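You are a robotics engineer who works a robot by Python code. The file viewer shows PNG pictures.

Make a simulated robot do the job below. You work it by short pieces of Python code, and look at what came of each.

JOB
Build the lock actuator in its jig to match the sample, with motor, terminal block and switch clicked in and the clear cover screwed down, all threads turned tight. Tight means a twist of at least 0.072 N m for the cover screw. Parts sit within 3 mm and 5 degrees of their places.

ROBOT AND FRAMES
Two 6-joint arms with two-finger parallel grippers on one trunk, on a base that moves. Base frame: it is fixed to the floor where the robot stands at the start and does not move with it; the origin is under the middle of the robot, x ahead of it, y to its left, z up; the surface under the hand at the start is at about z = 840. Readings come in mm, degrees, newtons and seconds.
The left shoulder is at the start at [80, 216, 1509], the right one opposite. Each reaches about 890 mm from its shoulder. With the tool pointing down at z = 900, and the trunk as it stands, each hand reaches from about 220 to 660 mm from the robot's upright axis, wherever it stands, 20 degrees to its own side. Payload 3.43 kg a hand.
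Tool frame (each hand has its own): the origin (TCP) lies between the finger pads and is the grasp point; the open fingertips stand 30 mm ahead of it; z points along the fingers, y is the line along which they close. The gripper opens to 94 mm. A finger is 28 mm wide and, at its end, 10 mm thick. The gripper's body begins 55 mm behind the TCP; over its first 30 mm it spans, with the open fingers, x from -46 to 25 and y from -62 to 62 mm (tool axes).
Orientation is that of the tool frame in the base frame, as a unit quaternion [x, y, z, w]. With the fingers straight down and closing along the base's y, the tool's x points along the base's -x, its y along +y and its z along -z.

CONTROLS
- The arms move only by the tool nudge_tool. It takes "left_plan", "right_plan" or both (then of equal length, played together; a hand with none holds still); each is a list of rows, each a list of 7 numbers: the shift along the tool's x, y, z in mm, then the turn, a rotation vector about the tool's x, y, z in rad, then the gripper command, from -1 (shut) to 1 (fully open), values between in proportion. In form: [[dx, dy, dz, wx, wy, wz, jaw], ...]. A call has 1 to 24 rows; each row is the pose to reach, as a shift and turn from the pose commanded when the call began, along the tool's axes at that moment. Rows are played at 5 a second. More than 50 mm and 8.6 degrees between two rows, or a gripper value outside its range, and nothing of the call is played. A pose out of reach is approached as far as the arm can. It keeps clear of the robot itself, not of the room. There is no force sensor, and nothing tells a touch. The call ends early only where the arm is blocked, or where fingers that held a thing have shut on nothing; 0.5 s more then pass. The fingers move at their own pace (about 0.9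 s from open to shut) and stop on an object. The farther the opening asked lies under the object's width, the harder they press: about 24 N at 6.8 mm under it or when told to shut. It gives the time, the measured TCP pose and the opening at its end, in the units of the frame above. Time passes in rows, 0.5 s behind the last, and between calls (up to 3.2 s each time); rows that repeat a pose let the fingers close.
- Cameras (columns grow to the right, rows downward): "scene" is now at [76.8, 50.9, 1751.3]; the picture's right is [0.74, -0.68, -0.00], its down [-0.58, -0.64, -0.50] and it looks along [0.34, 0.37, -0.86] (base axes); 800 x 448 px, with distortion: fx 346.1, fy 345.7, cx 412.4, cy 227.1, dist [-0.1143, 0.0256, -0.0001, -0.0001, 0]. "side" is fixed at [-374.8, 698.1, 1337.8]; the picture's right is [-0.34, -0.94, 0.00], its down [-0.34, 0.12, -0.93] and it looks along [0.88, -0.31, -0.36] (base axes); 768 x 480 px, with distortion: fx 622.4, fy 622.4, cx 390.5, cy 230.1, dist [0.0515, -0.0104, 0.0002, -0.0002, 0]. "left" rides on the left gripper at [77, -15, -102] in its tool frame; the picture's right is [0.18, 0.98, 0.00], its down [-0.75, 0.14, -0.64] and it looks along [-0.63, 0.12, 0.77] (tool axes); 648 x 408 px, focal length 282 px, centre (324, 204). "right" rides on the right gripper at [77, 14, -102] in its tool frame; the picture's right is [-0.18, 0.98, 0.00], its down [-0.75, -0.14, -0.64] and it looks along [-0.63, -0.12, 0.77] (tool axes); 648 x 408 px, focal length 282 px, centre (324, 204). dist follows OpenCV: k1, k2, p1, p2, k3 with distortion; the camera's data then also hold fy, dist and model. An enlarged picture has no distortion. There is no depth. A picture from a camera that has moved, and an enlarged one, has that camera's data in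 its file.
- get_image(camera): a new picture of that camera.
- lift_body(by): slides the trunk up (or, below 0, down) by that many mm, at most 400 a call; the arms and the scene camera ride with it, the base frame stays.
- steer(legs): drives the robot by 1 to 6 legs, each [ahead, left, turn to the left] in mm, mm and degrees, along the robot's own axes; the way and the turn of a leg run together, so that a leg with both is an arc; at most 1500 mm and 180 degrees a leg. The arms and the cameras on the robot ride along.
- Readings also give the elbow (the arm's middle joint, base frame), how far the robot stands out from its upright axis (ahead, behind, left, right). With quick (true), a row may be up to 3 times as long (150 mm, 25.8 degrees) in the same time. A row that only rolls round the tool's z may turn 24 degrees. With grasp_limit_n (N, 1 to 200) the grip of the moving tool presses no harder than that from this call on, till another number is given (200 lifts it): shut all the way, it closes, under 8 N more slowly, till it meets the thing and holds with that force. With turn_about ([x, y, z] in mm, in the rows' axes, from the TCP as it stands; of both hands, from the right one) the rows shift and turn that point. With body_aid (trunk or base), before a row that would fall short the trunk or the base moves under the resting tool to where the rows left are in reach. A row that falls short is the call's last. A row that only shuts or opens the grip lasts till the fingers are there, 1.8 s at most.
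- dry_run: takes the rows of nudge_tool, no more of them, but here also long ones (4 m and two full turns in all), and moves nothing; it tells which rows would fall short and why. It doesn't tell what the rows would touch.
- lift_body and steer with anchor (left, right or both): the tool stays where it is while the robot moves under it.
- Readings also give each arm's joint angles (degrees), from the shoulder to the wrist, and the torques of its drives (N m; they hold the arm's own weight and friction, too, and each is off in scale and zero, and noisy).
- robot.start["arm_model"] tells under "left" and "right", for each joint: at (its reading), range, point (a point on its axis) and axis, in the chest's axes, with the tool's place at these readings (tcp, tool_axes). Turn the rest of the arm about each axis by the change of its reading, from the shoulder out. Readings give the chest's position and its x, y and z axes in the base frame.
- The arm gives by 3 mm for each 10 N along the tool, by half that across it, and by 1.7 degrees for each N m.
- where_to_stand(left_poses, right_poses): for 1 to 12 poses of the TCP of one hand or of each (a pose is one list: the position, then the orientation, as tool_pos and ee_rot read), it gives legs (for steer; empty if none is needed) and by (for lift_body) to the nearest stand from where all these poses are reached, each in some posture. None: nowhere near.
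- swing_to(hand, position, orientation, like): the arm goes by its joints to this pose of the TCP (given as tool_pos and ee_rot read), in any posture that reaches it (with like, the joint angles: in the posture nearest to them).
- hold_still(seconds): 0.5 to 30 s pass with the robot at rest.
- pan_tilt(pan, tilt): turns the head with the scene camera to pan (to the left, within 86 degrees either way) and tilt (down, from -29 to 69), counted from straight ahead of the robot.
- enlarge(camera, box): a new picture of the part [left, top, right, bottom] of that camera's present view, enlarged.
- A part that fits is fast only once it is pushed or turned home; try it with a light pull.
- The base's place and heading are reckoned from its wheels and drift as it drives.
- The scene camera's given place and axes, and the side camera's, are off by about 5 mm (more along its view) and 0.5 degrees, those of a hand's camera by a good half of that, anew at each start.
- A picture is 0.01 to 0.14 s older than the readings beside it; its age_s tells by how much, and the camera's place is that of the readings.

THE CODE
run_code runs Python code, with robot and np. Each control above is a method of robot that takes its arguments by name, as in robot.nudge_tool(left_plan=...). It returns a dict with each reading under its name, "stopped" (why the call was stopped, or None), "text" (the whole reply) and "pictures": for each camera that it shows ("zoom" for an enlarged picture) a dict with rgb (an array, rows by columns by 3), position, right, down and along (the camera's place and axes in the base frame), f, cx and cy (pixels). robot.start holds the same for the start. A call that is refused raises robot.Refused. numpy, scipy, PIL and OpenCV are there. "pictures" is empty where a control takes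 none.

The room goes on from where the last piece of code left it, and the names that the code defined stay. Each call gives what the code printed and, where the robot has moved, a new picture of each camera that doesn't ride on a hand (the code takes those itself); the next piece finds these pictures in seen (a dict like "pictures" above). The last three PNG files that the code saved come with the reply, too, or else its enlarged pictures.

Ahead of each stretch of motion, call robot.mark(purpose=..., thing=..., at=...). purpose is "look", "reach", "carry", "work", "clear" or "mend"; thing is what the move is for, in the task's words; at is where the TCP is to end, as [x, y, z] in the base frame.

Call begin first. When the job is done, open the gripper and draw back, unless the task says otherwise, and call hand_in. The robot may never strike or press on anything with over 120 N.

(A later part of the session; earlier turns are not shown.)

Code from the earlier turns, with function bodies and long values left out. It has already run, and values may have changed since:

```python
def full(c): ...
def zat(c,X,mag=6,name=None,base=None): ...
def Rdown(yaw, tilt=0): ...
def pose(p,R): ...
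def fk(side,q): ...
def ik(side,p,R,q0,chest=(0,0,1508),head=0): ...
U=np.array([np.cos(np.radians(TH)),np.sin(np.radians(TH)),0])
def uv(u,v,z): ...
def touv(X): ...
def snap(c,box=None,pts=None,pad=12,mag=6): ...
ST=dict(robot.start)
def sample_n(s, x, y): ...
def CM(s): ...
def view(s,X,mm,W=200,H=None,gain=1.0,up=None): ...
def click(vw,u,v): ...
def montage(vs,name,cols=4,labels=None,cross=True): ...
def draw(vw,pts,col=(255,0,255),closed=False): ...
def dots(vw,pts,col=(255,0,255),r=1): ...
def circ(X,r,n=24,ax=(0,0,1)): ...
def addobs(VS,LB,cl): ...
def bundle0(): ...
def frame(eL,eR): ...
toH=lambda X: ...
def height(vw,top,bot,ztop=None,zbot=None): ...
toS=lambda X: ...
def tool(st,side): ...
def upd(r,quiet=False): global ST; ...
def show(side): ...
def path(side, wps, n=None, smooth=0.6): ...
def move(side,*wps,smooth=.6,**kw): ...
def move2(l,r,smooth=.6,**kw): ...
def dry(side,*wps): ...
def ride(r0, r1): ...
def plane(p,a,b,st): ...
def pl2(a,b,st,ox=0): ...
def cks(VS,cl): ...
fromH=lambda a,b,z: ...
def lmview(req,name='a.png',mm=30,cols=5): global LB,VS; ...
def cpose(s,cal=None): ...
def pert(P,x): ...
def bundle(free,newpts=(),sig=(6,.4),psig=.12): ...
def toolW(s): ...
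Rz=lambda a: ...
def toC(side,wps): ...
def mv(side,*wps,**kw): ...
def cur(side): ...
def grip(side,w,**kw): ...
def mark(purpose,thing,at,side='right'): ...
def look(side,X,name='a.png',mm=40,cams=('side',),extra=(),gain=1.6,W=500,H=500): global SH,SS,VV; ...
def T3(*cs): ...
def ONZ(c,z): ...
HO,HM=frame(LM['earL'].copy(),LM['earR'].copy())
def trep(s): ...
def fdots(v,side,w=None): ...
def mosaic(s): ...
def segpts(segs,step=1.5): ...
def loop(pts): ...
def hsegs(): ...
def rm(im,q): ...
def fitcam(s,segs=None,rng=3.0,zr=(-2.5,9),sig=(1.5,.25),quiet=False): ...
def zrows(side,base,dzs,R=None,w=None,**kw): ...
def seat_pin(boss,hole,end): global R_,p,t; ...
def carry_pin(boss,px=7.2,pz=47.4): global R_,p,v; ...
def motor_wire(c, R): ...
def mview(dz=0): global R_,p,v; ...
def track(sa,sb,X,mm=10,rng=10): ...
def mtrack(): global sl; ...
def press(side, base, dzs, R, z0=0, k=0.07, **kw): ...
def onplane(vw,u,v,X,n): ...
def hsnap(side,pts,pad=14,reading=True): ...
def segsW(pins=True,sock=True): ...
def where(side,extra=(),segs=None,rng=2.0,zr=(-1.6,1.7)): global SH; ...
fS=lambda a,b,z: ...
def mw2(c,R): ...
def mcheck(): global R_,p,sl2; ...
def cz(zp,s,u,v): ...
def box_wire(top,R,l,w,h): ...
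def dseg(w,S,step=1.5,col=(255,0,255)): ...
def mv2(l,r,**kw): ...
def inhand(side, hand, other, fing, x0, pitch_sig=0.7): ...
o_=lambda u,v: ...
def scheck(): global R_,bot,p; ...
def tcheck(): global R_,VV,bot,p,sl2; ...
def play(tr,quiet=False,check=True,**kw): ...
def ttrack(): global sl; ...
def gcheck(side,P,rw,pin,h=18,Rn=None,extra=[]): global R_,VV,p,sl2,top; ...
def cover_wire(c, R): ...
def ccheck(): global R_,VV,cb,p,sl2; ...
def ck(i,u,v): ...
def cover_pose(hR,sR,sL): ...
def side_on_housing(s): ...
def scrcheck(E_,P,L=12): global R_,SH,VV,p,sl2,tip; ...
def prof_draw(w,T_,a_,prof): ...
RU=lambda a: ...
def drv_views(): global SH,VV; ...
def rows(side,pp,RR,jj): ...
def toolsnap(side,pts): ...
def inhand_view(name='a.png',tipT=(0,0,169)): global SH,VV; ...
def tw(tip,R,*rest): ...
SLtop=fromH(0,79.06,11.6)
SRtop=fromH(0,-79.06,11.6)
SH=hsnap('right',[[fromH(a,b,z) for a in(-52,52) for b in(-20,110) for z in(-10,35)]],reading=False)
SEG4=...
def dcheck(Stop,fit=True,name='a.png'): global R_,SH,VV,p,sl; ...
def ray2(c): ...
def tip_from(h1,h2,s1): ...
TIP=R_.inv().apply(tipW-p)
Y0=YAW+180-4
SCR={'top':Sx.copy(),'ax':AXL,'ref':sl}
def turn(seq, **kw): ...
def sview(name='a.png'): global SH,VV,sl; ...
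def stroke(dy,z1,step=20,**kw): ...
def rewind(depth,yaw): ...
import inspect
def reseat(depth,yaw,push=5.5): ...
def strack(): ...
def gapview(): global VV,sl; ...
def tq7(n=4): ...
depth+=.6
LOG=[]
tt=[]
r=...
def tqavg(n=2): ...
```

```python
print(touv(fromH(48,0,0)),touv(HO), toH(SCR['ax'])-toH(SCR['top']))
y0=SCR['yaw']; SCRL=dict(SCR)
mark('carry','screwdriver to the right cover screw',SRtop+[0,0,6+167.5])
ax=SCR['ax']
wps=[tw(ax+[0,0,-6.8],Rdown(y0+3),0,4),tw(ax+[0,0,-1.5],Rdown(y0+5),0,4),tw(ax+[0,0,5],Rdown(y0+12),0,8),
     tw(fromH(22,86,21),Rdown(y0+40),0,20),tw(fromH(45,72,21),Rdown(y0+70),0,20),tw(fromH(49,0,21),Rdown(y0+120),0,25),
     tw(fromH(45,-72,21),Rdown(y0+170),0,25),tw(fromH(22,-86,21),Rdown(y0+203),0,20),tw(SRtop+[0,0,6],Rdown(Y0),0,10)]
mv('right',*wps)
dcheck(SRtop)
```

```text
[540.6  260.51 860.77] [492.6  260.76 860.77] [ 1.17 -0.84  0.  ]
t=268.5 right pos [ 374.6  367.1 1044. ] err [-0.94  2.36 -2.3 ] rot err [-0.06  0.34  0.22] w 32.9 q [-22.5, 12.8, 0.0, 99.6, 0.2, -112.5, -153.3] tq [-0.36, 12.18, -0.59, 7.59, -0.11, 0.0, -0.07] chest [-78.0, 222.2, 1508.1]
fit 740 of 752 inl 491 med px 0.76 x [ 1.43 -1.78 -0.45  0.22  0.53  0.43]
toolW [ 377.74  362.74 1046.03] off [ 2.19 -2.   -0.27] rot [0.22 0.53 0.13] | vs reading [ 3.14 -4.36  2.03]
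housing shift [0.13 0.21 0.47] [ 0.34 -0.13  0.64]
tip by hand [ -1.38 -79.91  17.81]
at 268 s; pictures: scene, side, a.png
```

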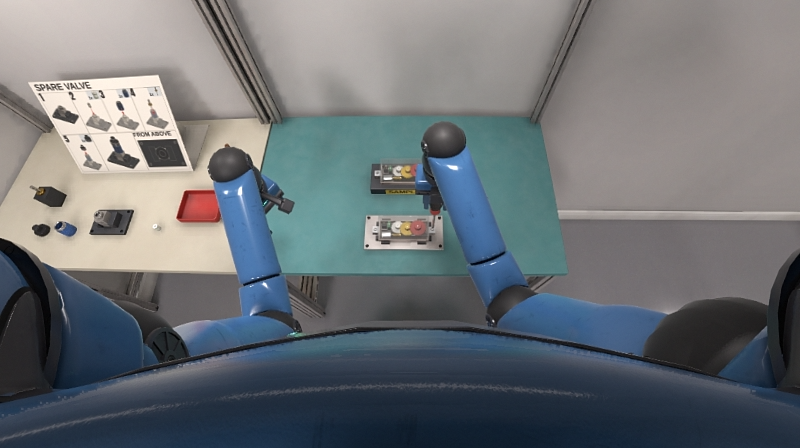

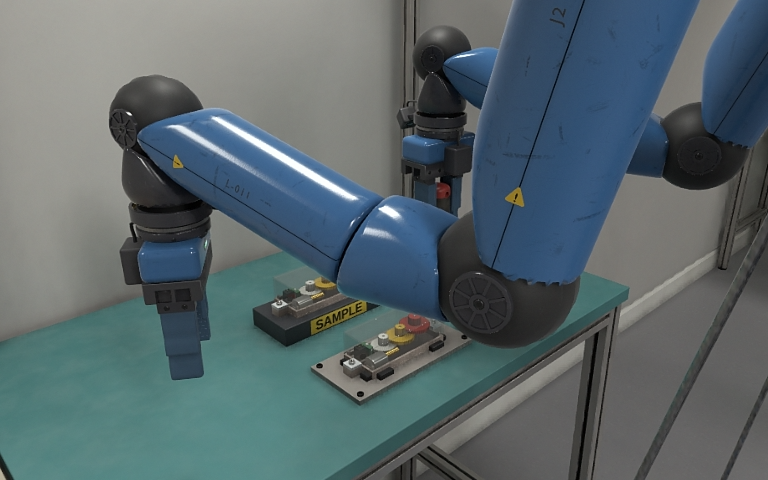

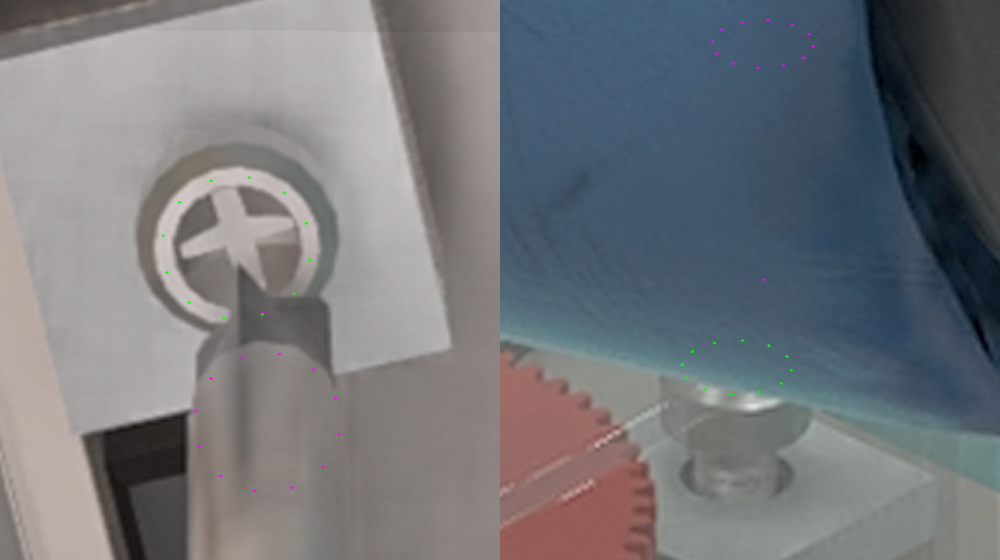

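```python
SH2=hsnap('right',[[SRtop,SRtop+[0,0,20]]],reading=False)
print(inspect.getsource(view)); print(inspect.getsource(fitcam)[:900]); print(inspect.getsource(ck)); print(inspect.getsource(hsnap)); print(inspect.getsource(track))
VV=[view(SH,SRtop,14,700,700,1.3,up=U),view(SH,SLtop-[0,0,3.5],14,700,700,1.3,up=U)]
dots(VV[0],circ(SRtop,3.3,12),(0,255,0),r=1.2)
for z in (0,):
    dots(VV[0],[fromH(k,-79.06,11.6-(2.8-abs(k))*1.2) for k in np.linspace(-2.8,2.8,15)]+[fromH(0,-79.06+k,11.6-(2.8-abs(k))*1.2) for k in np.linspace(-2.8,2.8,15)],(255,0,0),r=1.2)
montage(VV,'a.png',2,cross=False)
```

```text
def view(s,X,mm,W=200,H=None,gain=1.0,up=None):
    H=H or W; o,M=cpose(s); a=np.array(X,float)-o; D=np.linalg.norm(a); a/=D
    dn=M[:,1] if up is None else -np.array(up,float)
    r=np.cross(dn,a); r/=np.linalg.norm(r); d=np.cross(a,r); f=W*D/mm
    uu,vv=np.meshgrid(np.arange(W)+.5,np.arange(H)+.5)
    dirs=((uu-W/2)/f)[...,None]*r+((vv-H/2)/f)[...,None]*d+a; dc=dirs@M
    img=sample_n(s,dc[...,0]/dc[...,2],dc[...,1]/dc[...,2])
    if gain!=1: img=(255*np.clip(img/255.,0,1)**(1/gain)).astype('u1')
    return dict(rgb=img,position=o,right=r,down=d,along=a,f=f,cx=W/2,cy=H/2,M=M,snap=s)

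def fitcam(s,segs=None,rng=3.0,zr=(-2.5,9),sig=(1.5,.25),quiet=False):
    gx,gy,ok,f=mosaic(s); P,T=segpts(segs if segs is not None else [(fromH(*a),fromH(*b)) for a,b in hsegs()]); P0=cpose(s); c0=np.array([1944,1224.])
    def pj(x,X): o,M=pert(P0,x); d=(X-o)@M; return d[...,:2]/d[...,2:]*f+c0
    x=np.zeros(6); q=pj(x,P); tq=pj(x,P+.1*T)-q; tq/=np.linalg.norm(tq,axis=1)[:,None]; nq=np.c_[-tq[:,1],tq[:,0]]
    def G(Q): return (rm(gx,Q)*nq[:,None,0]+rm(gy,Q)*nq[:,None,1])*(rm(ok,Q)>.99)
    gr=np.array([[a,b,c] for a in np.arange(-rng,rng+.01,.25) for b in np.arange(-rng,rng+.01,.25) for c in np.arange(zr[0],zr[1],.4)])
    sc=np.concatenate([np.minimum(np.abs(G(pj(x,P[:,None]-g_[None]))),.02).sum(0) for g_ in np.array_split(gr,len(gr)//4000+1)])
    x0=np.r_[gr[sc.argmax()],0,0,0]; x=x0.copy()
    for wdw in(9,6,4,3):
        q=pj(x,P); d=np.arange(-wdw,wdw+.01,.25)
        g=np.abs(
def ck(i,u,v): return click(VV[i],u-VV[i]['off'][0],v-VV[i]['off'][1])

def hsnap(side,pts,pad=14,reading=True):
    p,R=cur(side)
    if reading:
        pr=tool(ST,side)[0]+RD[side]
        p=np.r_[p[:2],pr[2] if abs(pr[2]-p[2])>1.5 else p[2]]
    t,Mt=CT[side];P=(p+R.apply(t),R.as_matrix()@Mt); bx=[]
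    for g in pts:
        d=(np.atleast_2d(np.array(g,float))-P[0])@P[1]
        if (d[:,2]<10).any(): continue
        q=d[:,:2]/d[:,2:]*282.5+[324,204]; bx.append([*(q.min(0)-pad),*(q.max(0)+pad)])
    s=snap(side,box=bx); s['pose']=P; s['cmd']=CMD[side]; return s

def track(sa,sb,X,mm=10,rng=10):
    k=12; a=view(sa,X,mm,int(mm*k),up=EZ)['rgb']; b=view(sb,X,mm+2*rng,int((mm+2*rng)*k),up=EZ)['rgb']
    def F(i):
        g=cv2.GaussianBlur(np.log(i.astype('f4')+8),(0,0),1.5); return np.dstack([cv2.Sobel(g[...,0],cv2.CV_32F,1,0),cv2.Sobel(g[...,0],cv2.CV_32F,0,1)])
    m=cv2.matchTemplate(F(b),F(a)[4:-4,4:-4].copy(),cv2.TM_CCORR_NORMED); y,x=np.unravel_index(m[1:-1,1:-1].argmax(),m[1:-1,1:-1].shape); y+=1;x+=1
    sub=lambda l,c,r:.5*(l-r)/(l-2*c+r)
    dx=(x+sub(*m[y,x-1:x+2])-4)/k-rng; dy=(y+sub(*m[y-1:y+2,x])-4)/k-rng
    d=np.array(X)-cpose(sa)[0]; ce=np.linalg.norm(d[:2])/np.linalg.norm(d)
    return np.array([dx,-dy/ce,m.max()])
at 268 s; pictures: a.png
```

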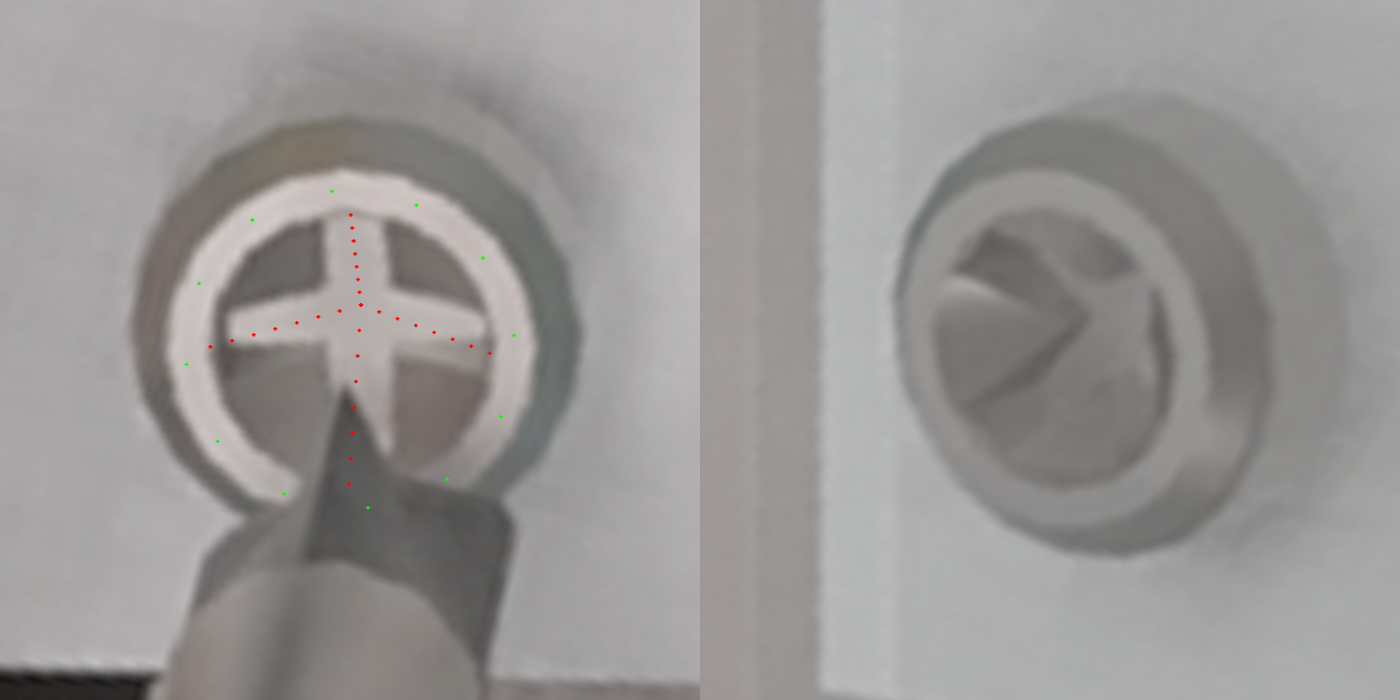

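```python
SCR={'top':SRtop+[0,0,.2],'ax':SRtop+(fromH(1.3,.8,0)-fromH(0,0,0)),'yaw':Y0,'z':6.}
SCR['ref']=snap('side',pts=[[SRtop+[0,0,25],SRtop-[0,0,15]]])
mark('work','right cover screw',SCR['ax']+[0,0,160])
turn([(Y0-1.5,3.8),(Y0-3,1.5)])
dcheck(SRtop)
```

```text
t=269.2 right pos [ 374.3  369.1 1039.3] err [-2.14  3.09 -2.5 ] rot err [ 0.13 -0.1   0.2 ] w 32.9 q [-22.6, 12.6, 0.0, 98.9, 0.0, -111.5, -150.2] tq [0.0, 11.35, -0.69, 7.07, 0.03, 0.11, -0.05] chest [-78.1, 222.2, 1508.1]
fit 736 of 752 inl 489 med px 0.77 x [ 0.83 -2.1  -0.61  0.3   0.34  0.37]
toolW [ 378.33  363.91 1041.12] off [ 1.88 -2.11 -0.68] rot [0.3  0.34 0.07] | vs reading [ 4.03 -5.19  1.82]
housing shift [0.14 0.2  0.46] [ 0.33 -0.13  0.63]
tip by hand [  0.19 -79.07  12.9 ]
at 269 s; pictures: scene, side, a.png
```

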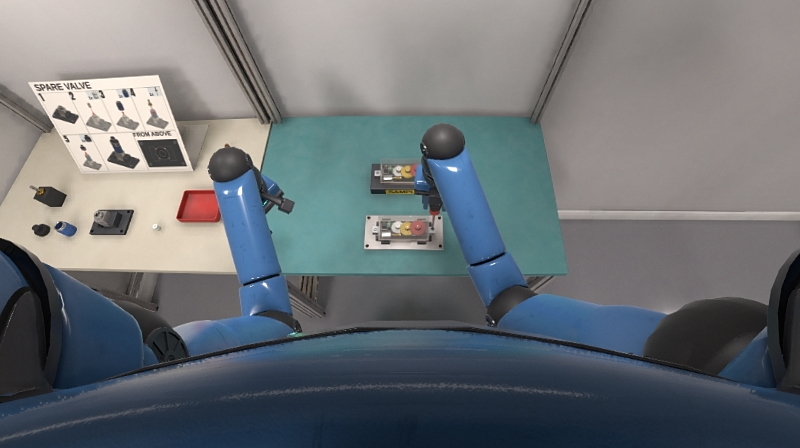

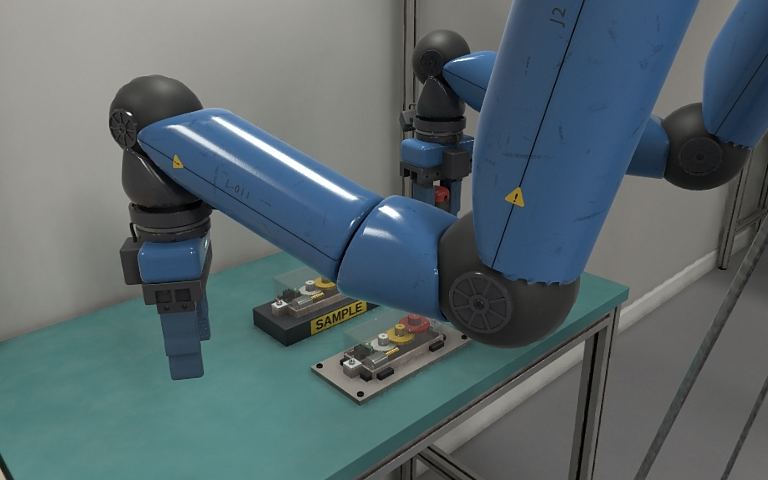

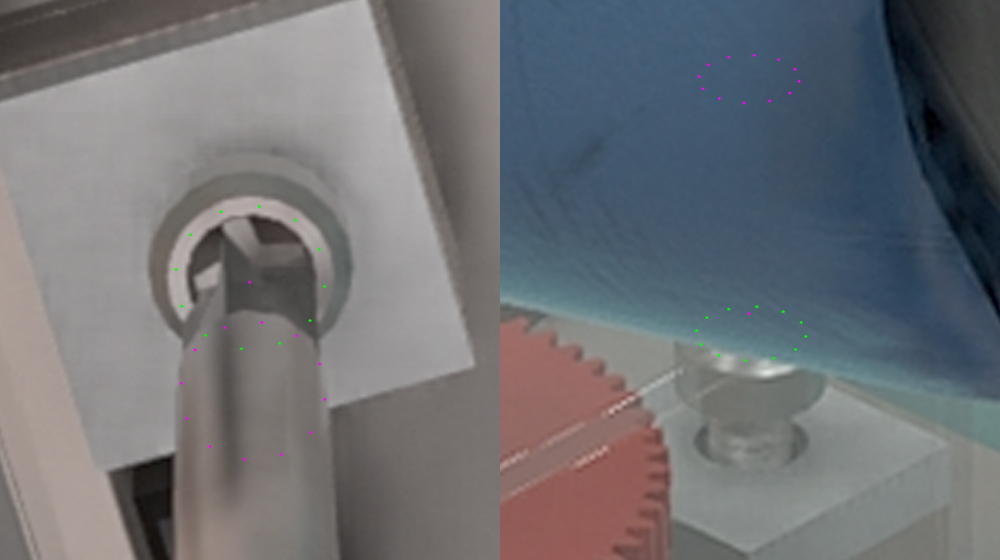

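```python
depth=0
turn([(Y0-3,-.5),(Y0-3,-2.8),(Y0-3,-5.0)])
dcheck(SRtop)
```

```text
t=270.3 right pos [ 374.4  367.4 1037.4] err [-2.04  1.39  2.1 ] rot err [ 0.13 -0.1   0.2 ] w 32.9 q [-22.7, 12.7, 0.0, 98.2, -0.1, -110.8, -150.2] tq [-0.08, 9.76, -0.75, 5.5, 0.13, 0.29, -0.15] chest [-78.3, 223.1, 1508.0]
fit 739 of 752 inl 499 med px 0.72 x [ 0.54 -2.1   2.5   0.26  0.3   0.24]
toolW [ 378.09  364.01 1037.67] off [ 1.64 -2.    2.37] rot [ 0.26  0.3  -0.06] | vs reading [ 3.69 -3.39  0.27]
housing shift [0.15 0.09 0.4 ] [ 0.33 -0.16  0.6 ]
tip by hand [  0.09 -79.06   9.45]
at 270 s; pictures: scene, side, a.png
```

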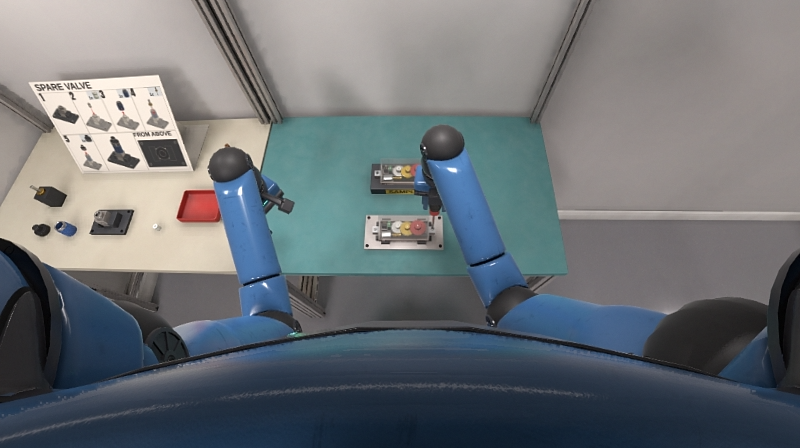

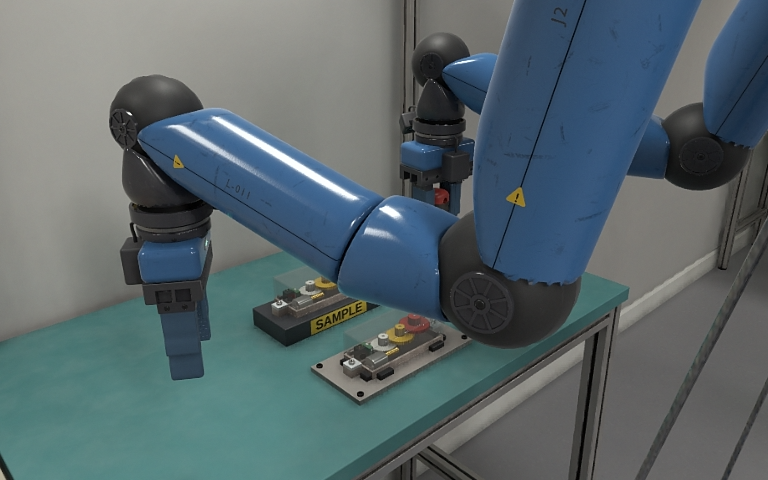

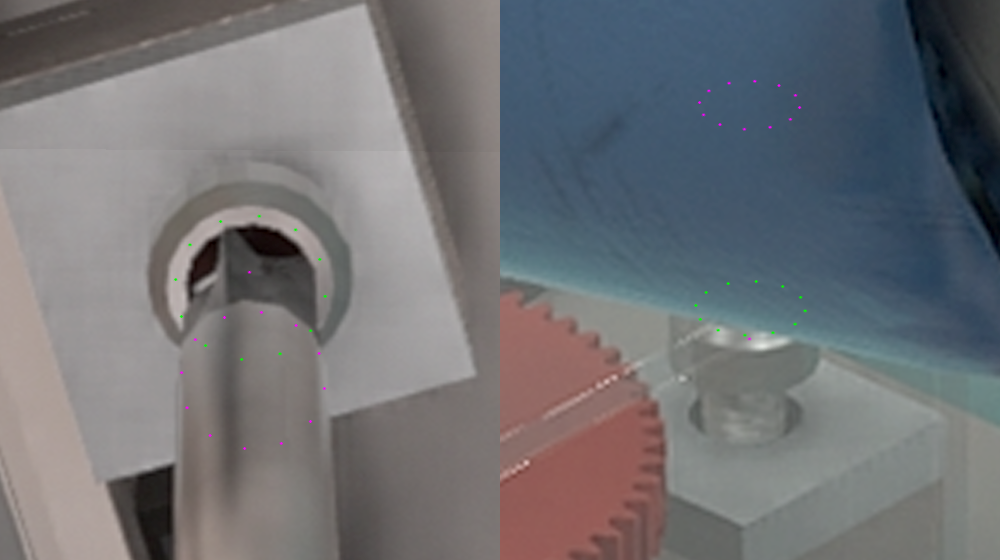

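```python
stroke(-274,-.6-6.3); depth=.6
dcheck(SRtop)
```

```text
t=273.7 right pos [ 373.   368.6 1035.8] err [-3.39  3.57  2.4 ] rot err [ 0.04 -0.32 -0.04] w 32.9 q [-22.7, 12.5, 0.0, 98.3, -0.2, -110.6, 124.0] tq [-0.66, 7.24, -0.98, 4.75, 0.13, 0.44, -0.08] chest [-78.5, 223.3, 1507.9]
fit 274 of 752 inl 182 med px 0.67 x [ 0.72 -0.87  3.48 -0.14  0.38  0.24]
toolW [ 378.35  363.9  1036.57] off [ 1.95 -1.13  3.17] rot [-0.15  0.38 -0.06] | vs reading [ 5.35 -4.7   0.77]
housing shift [ 0.25 -0.12  0.45] [ 0.35 -0.15  0.66]
tip by hand [  0.02 -79.36   8.34]
at 274 s; pictures: scene, side, a.png
```

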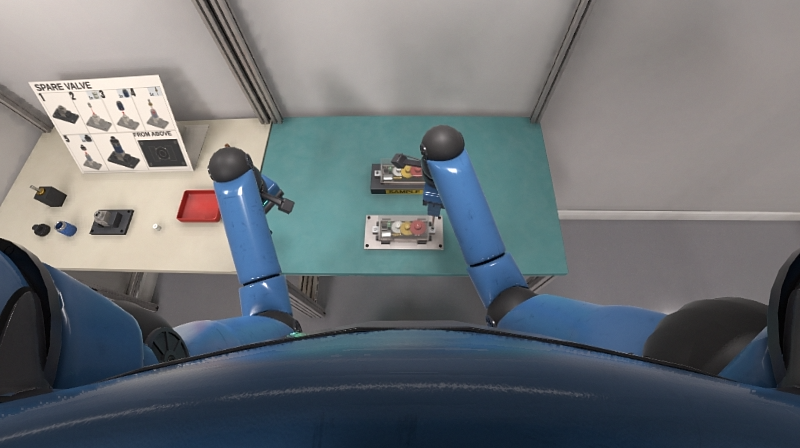

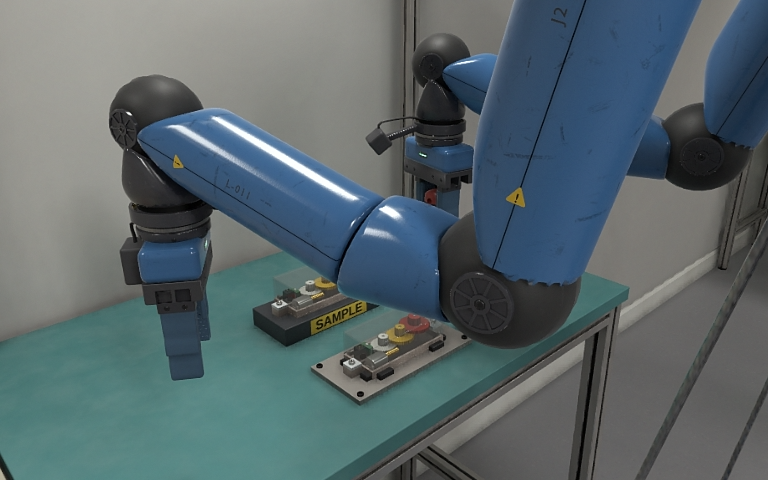

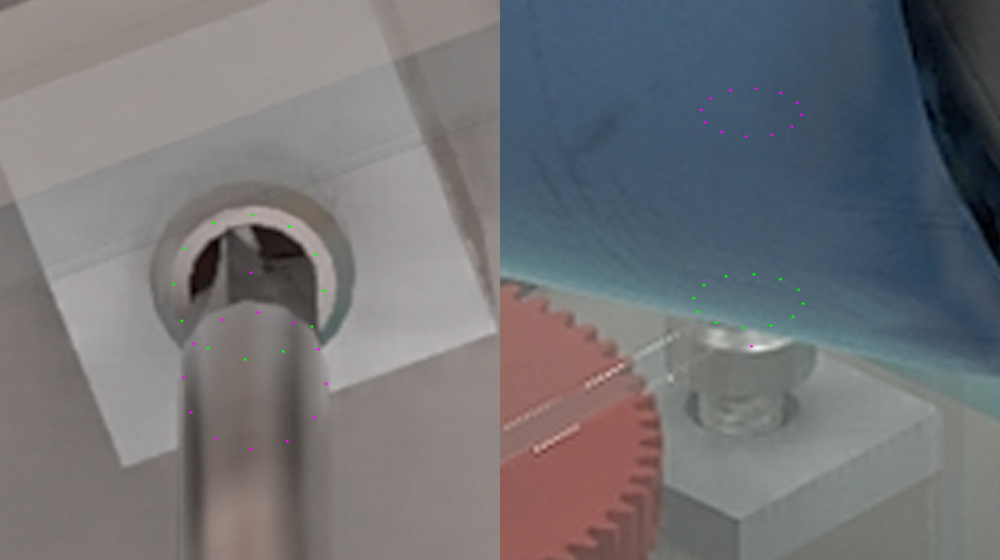

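```python
def tipH():
    SH=hsnap('right',[[fromH(a,b,z) for a in(-35,35) for b in(-95,95) for z in(0,35)]],reading=False)
    p,R_=fitcam(SH,SEG4,2.5,(-1,5.1),quiet=True); t=toH(p+R_.apply(TIP)); print('   tip',t); return t
for k in range(4):
    reseat(depth,Y0,5.3); t=tipH()
    if t[2]>8.9-depth+1.0: print('not seated'); break
    stroke(-277,-depth-.6-6.3); depth+=.6; t=tipH()
    if t[2]>8.9-depth+.6: print('did not sink'); break
dcheck(SRtop-[0,0,depth])
```

```text
t=277.7 right pos [ 372.9  368.6 1035.9] err [-3.52  2.61  1.5 ] rot err [ 0.04 -0.23  0.11] w 32.9 q [-22.7, 12.4, 0.0, 98.4, -0.1, -110.5, -153.1] tq [-0.52, 9.29, -0.61, 5.53, 0.09, 0.22, -0.07] chest [-78.3, 223.1, 1508.1]
toolW [ 377.64  363.89 1037.18] off [ 1.22 -2.1   2.78] rot [ 0.28  0.15 -0.19] | vs reading [ 4.74 -4.71  1.28]
   tip [  0.07 -79.1    8.95]
t=281.1 right pos [ 374.   367.7 1036. ] err [-2.39  2.67  3.2 ] rot err [ 0.11 -0.23  0.28] w 32.9 q [-22.6, 12.4, 0.0, 98.3, 0.0, -110.4, 123.7] tq [-0.39, 8.56, -0.77, 4.64, 0.52, 0.7, -0.03] chest [-78.6, 223.1, 1508.0]
toolW [ 378.03  363.67 1036.93] off [ 1.63 -1.36  4.13] rot [0.05 0.25 0.09] | vs reading [ 4.03 -4.03  0.93]
   tip [  0.22 -79.09   8.7 ]
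did not sink
fit 285 of 752 inl 186 med px 0.71 x [-0.01 -1.43  4.4   0.03  0.26  0.4 ]
toolW [ 378.05  363.66 1036.65] off [ 1.66 -1.36  3.85] rot [0.03 0.26 0.1 ] | vs reading [ 4.05 -4.04  0.65]
housing shift [ 0.22 -0.06  0.41] [ 0.34 -0.16  0.62]
tip by hand [  0.19 -79.13   8.43]
at 281 s; pictures: scene, side, a.png
```

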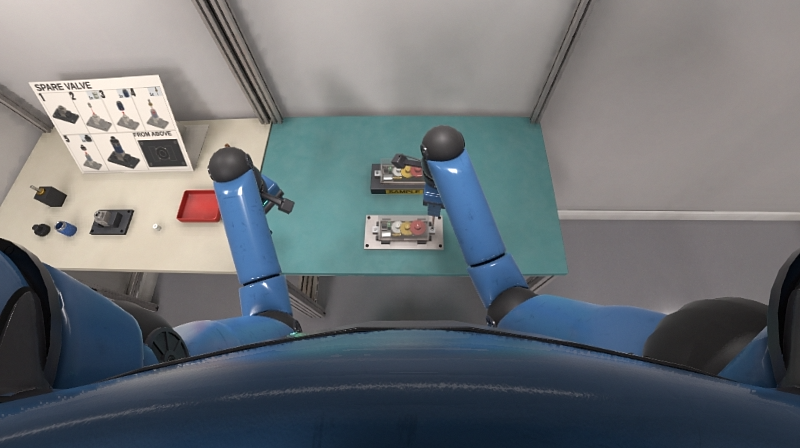

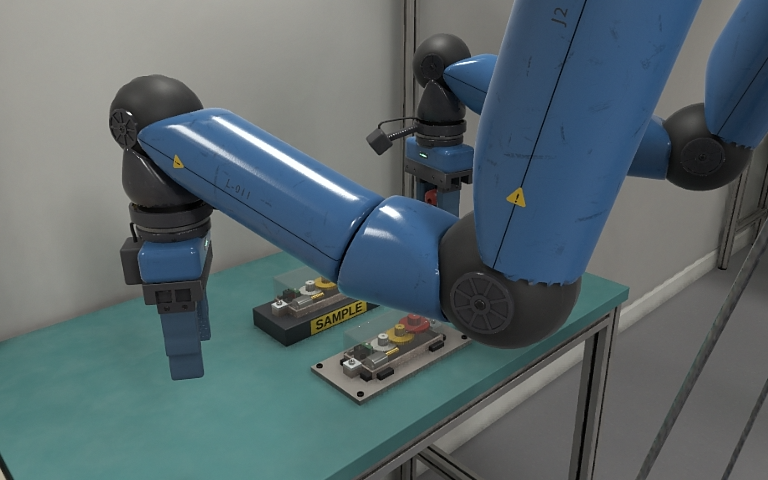

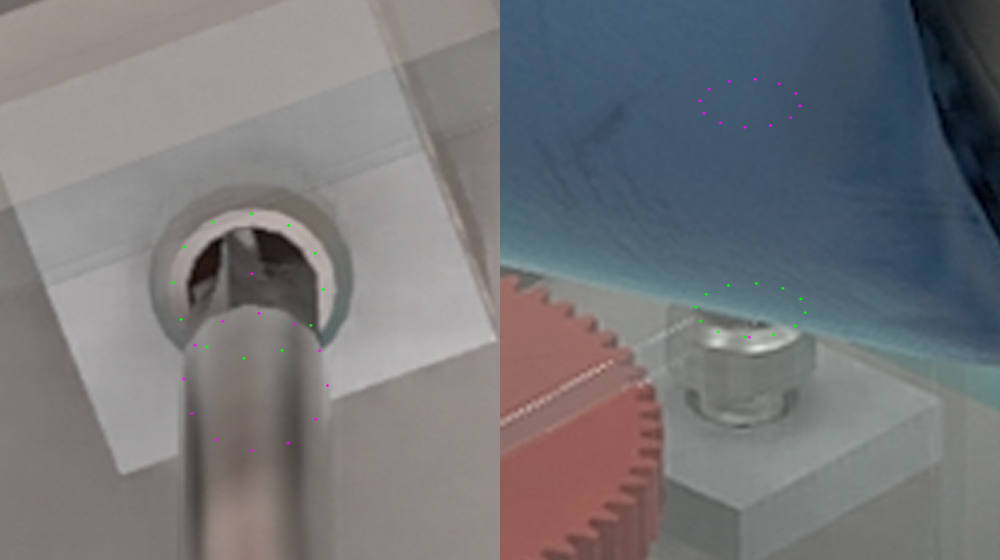

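```python
S_=SCR['top']; REF12=snap('side',pts=[[S_+[0,0,25],S_-[0,0,15]]])
o=cpose(REF12)[0]; f_=(o-S_)*[1,1,0]; f_/=np.linalg.norm(f_)
print(track(SCR['ref'],REF12,S_+4.5*f_-[0,0,2.6],3.4,4), track(SCR['ref'],REF12,S_+12.5*f_-[0,0,9],6,3))
gapview()
```

```text
[-0.32 -1.26  0.49] [-0.43  0.1   0.95]
at 281 s; pictures: a.png
```

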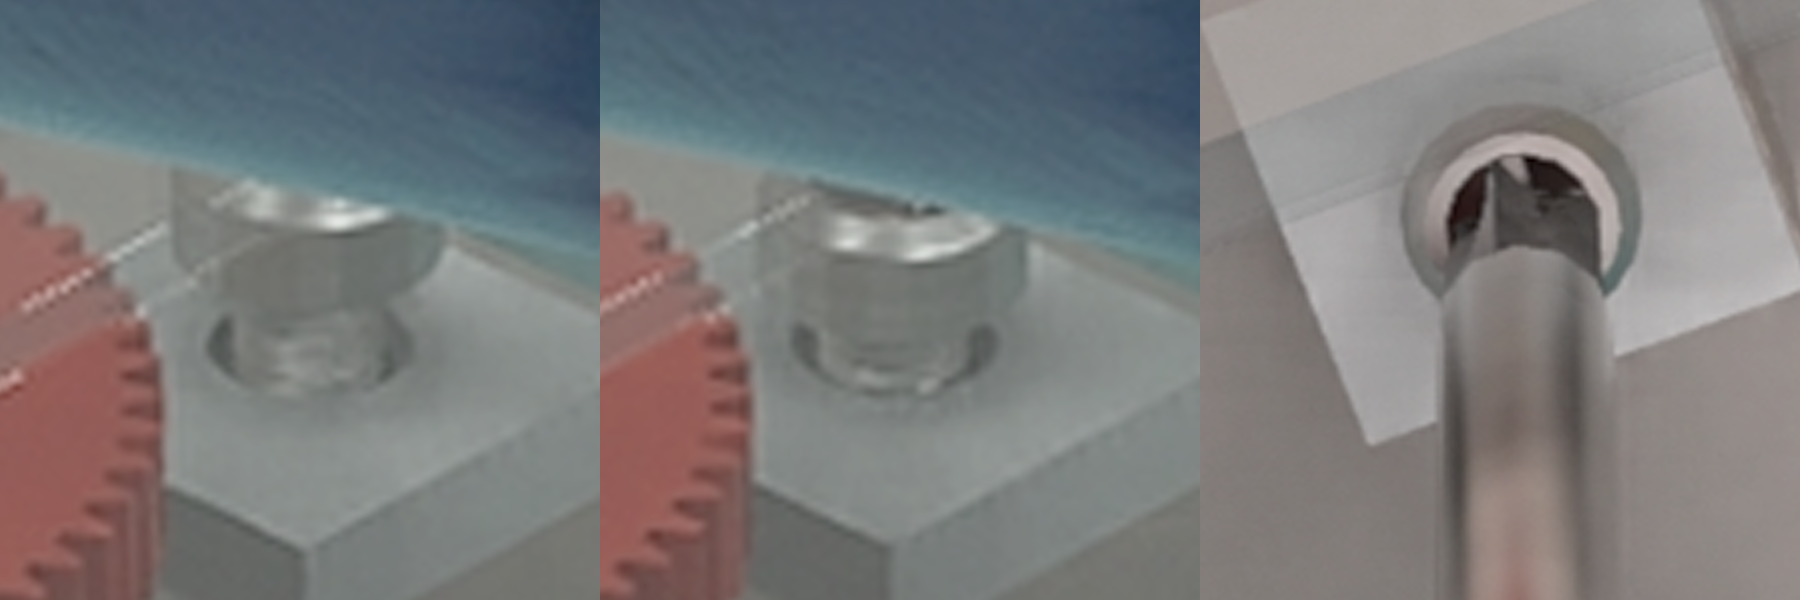

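```python
def headR():
    s=snap('side',pts=[[S_+[0,0,25],S_-[0,0,15]]])
    h=track(REF12,s,S_+4.5*f_-[0,0,3.0],3.4,4); e=track(REF12,s,S_+12.5*f_-[0,0,9],6,3); print('   head',h,'ear',e,'depth',round(1.25-h[1]+e[1],2)); return 1.25-h[1]+e[1]
for k in range(4):
    reseat(depth,Y0,5.3); t=tipH()
    if t[2]>9.5-depth+.8: print('not seated'); break
    stroke(-277,-depth-.6-6.3); depth+=.6
    if headR()<depth-.5: print('did not sink'); break
gapview()
```

```text
t=285.1 right pos [ 373.8  368.2 1036. ] err [-2.62  2.21  2.2 ] rot err [ 0.02 -0.11  0.11] w 32.9 q [-22.6, 12.5, 0.0, 98.1, 0.0, -110.6, -153.1] tq [-0.26, 9.29, -0.77, 5.6, 0.09, 0.21, -0.07] chest [-78.3, 223.1, 1508.0]
toolW [ 378.24  364.08 1036.62] off [ 1.82 -1.91  2.82] rot [0.22 0.33 0.06] | vs reading [ 4.44 -4.12  0.62]
   tip [  0.15 -79.11   8.39]
t=288.5 right pos [ 374.4  369.5 1035.2] err [-1.99  4.47  3.  ] rot err [ 0.02 -0.16  0.53] w 32.9 q [-22.6, 12.5, 0.0, 98.1, 0.0, -110.5, 123.6] tq [0.04, 8.41, -0.61, 5.27, -0.06, 0.38, -0.1] chest [-78.4, 222.9, 1507.9]
   head [ 0.39 -0.85  0.99] ear [ 0.31 -0.28  0.95] depth 1.82
t=292.7 right pos [ 374.6  369.9 1035.2] err [-1.82  3.91  2.  ] rot err [0.09 0.13 0.11] w 32.9 q [-22.6, 12.6, 0.0, 98.0, 0.1, -110.5, -153.0] tq [-0.28, 8.48, -0.76, 4.76, 0.1, 0.17, -0.12] chest [-78.4, 223.1, 1508.1]
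toolW [ 378.18  364.25 1036.15] off [ 1.77 -1.73  2.95] rot [ 0.18  0.33 -0.16] | vs reading [ 3.58 -5.65  0.95]
   tip [  0.11 -79.03   7.92]
t=296.0 right pos [ 374.4  368.3 1033.9] err [-1.99  3.27  2.3 ] rot err [ 0.27 -0.21  0.28] w 32.9 q [-22.5, 12.4, 0.0, 98.0, 0.1, -110.3, 123.7] tq [-0.48, 7.64, -0.75, 4.21, -0.09, 0.43, -0.06] chest [-78.7, 222.9, 1507.9]
   head [ 0.06 -1.35  0.99] ear [-0.02 -0.22  0.95] depth 2.38
t=300.2 right pos [ 374.5  368.9 1034.3] err [-1.92  2.91  1.7 ] rot err [ 0.13 -0.09 -0.12] w 32.9 q [-22.6, 12.6, 0.0, 97.8, 0.1, -110.3, -152.9] tq [-0.44, 8.14, -0.84, 5.33, 0.23, 0.34, -0.09] chest [-78.7, 222.9, 1508.1]
toolW [ 378.15  363.9  1035.37] off [ 1.73 -2.09  2.77] rot [ 0.29  0.35 -0.4 ] | vs reading [ 3.65 -5.    1.07]
   tip [  0.02 -79.02   7.14]
t=303.6 right pos [ 373.8  368.1 1033.2] err [-2.59  3.07  2.2 ] rot err [ 0.52 -0.27  0.46] w 32.9 q [-22.5, 12.2, 0.0, 98.3, 0.1, -110.1, 123.6] tq [-0.13, 7.54, -0.78, 3.46, -0.11, 0.13, -0.07] chest [-78.5, 223.3, 1507.9]
   head [-0.12 -1.9   0.98] ear [-0.16 -0.14  0.94] depth 3.01
t=307.6 right pos [ 374.   369.2 1033.7] err [-2.42  3.21  1.7 ] rot err [-0.   -0.    0.11] w 32.9 q [-22.6, 12.6, 0.0, 97.6, 0.0, -110.3, -153.0] tq [-0.34, 8.68, -0.82, 5.24, 0.11, 0.29, -0.1] chest [-78.6, 223.0, 1508.1]
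toolW [ 378.35  364.12 1034.73] off [ 1.93 -1.87  2.73] rot [ 0.21  0.44 -0.16] | vs reading [ 4.35 -5.08  1.03]
   tip [ -0.05 -79.02   6.51]
t=311.0 right pos [ 375.4  368.6 1032.8] err [-0.99  3.57  2.4 ] rot err [ 0.18 -0.14  0.53] w 33.0 q [-22.5, 12.4, 0.0, 97.9, 0.0, -110.1, 123.5] tq [-0.06, 7.63, -0.47, 4.47, 0.01, 0.13, -0.09] chest [-78.8, 223.1, 1508.0]
   head [ 0.05 -2.51  0.98] ear [-0.04 -0.19  0.94] depth 3.57
at 311 s; pictures: scene, side, a.png
```

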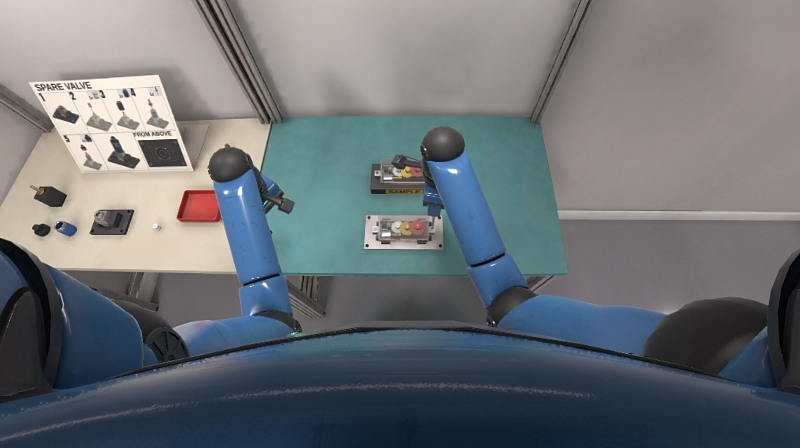

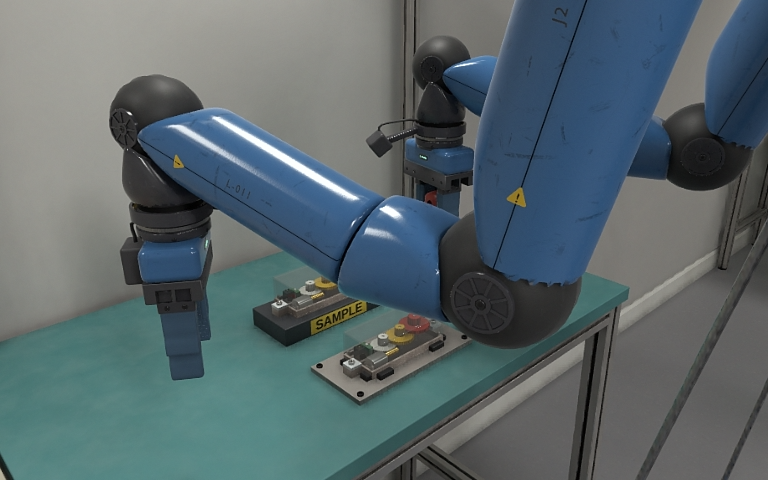

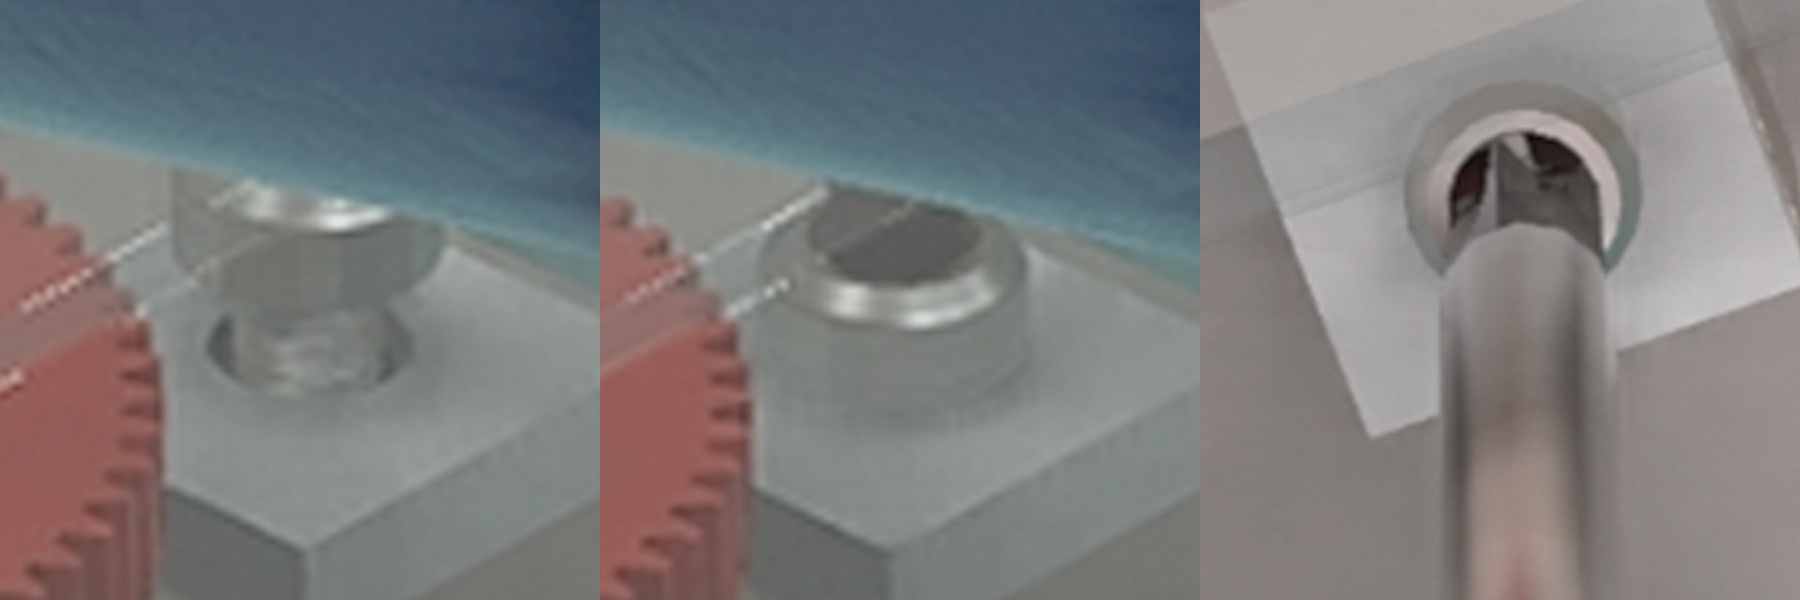

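```python
reseat(depth,Y0,6.3); t=tipH()
assert t[2]<6.8
for d_ in [110,35,30,25,20,15,15,15,15]:
    stroke(-d_,-depth-.2-7.6)
    t7=ST['right_joint torques'][6]; headR()
    if t7+.095>.08: break
print(Y0-SCR['yaw']); gapview()
```

```text
t=315.1 right pos [ 375.5  369.  1032.8] err [-0.92  3.01  2.4 ] rot err [-0.   -0.   -0.25] w 33.0 q [-22.5, 12.5, 0.0, 97.6, 0.1, -110.1, -152.8] tq [-0.16, 7.75, -0.74, 4.88, 0.1, 0.34, -0.13] chest [-79.9, 223.5, 1508.8]
toolW [ 378.2   363.94 1034.18] off [ 1.78 -2.05  3.78] rot [ 0.3   0.41 -0.39] | vs reading [ 2.7  -5.06  1.38]
   tip [ -0.05 -78.91   5.95]
t=316.8 right pos [ 375.5  368.3 1032.4] err [-2.1   2.48  3.5 ] rot err [0.08 0.24 0.3 ] w 33.0 q [-22.4, 12.7, 0.0, 97.4, 0.3, -110.1, -43.6] tq [0.34, 7.05, -1.12, 3.45, -0.19, 0.81, -0.07] chest [-79.8, 223.6, 1508.7]
   head [ 0.17 -2.75  0.97] ear [ 0.12 -0.18  0.95] depth 3.82
t=317.6 right pos [ 375.2  368.  1032.3] err [-2.47  2.61  3.4 ] rot err [0.1  0.05 0.42] w 33.0 q [-22.4, 12.6, 0.0, 97.5, 0.2, -110.0, -8.5] tq [-0.35, 6.89, -0.42, 3.27, -0.05, 0.42, -0.13] chest [-79.8, 223.5, 1508.7]
   head [ 0.2  -2.81  0.97] ear [ 0.11 -0.18  0.94] depth 3.88
t=318.4 right pos [ 375.6  368.7 1032.3] err [-1.92  3.65  3.4 ] rot err [ 0.38 -0.15  0.48] w 33.0 q [-22.3, 12.4, 0.0, 97.7, 0.2, -110.0, 21.3] tq [0.22, 6.35, -0.78, 3.69, -0.06, 0.33, -0.05] chest [-79.8, 223.6, 1508.6]
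   head [ 0.11 -2.85  0.97] ear [ 0.12 -0.25  0.93] depth 3.84
t=319.3 right pos [ 374.4  366.8 1031.4] err [-2.88  1.95  2.5 ] rot err [ 0.11 -0.23  0.75] w 33.0 q [-22.5, 12.4, 0.0, 97.8, 0.0, -110.0, 46.2] tq [0.35, 6.65, -0.65, 3.75, -0.04, 0.34, 0.0] chest [-79.8, 223.6, 1508.6]
   head [ 0.12 -2.85  0.98] ear [ 0.1  -0.26  0.93] depth 3.85
200.0
at 319 s; pictures: scene, side, a.png
```

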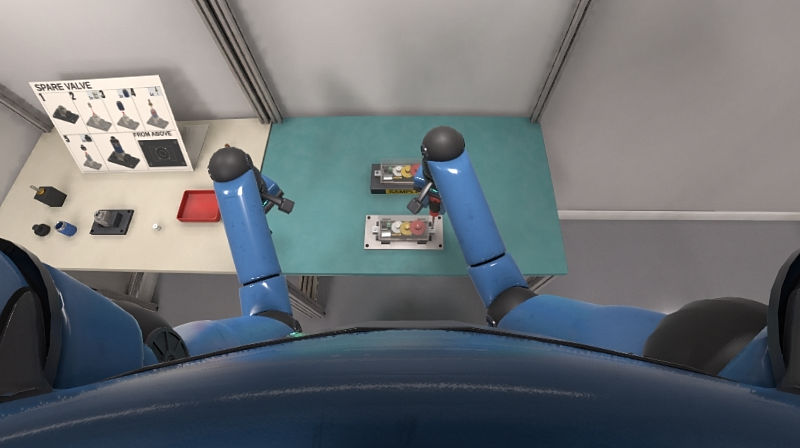

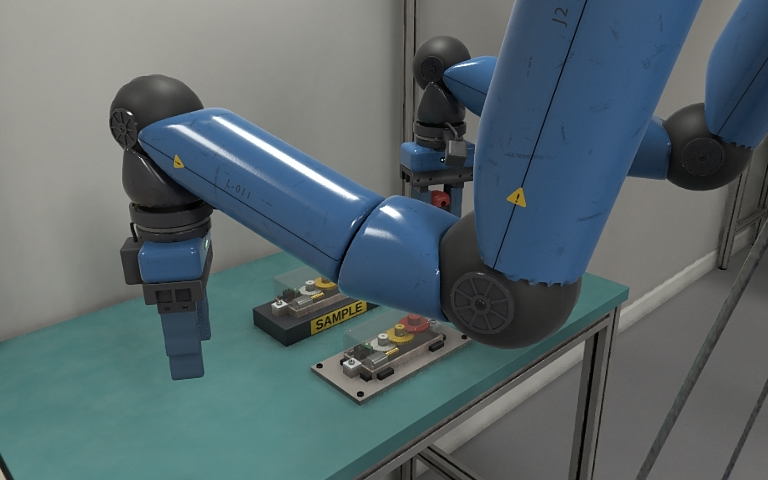

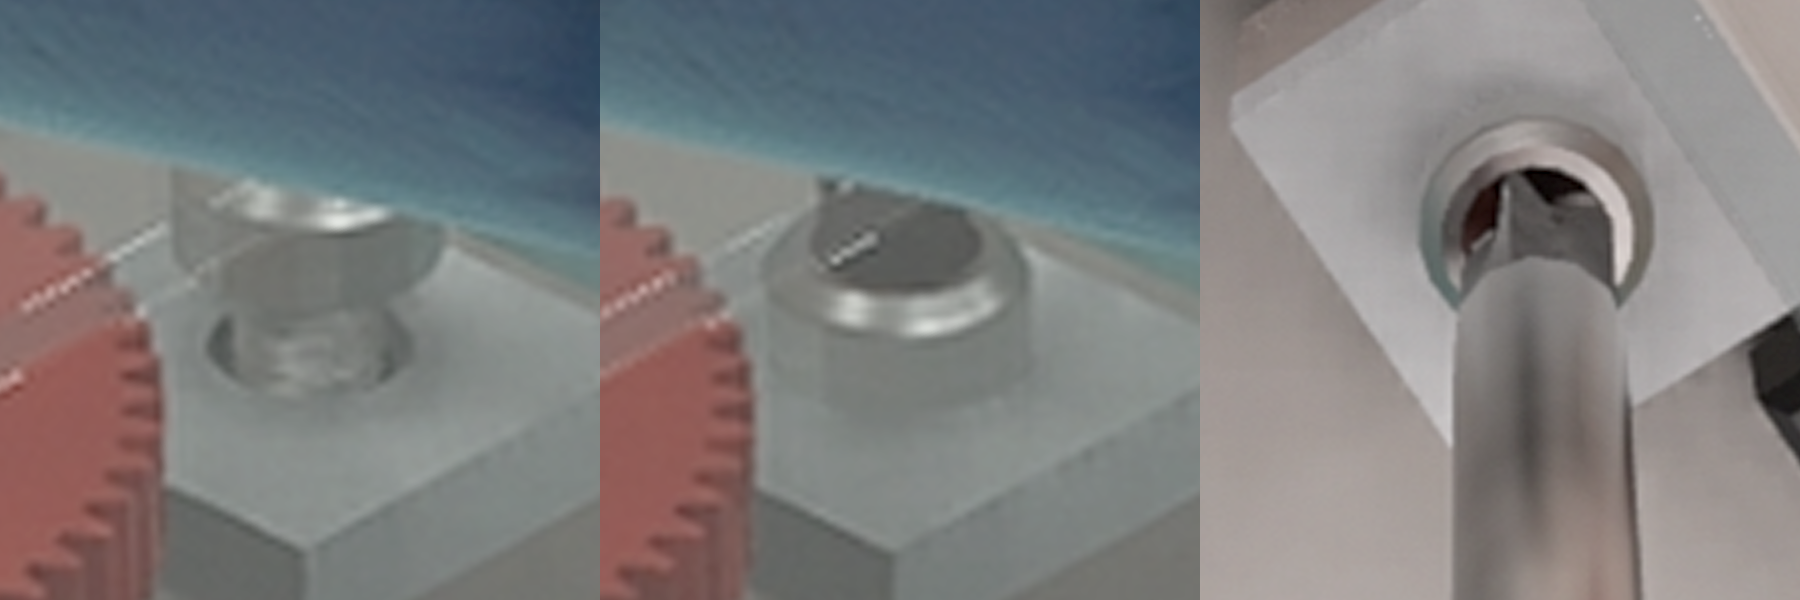

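```python
stroke(-15,-depth-.25-8.4); tqavg(1); headR(); gapview()
```

```text
t=319.9 right pos [ 374.1  366.8 1031.4] err [-3.    2.02  3.35] rot err [ 0.1  -0.13  0.7 ] w 33.0 q [-22.6, 12.4, 0.0, 97.7, 0.0, -109.9, 61.3] tq [-0.18, 6.39, -0.59, 2.95, -0.03, 0.7, 0.04] chest [-80.0, 223.4, 1508.7]
   tq [0.04, 0.03] net 0.145
   head [ 0.14 -2.87  0.99] ear [ 0.11 -0.27  0.92] depth 3.85
at 320 s; pictures: scene, side, a.png
```

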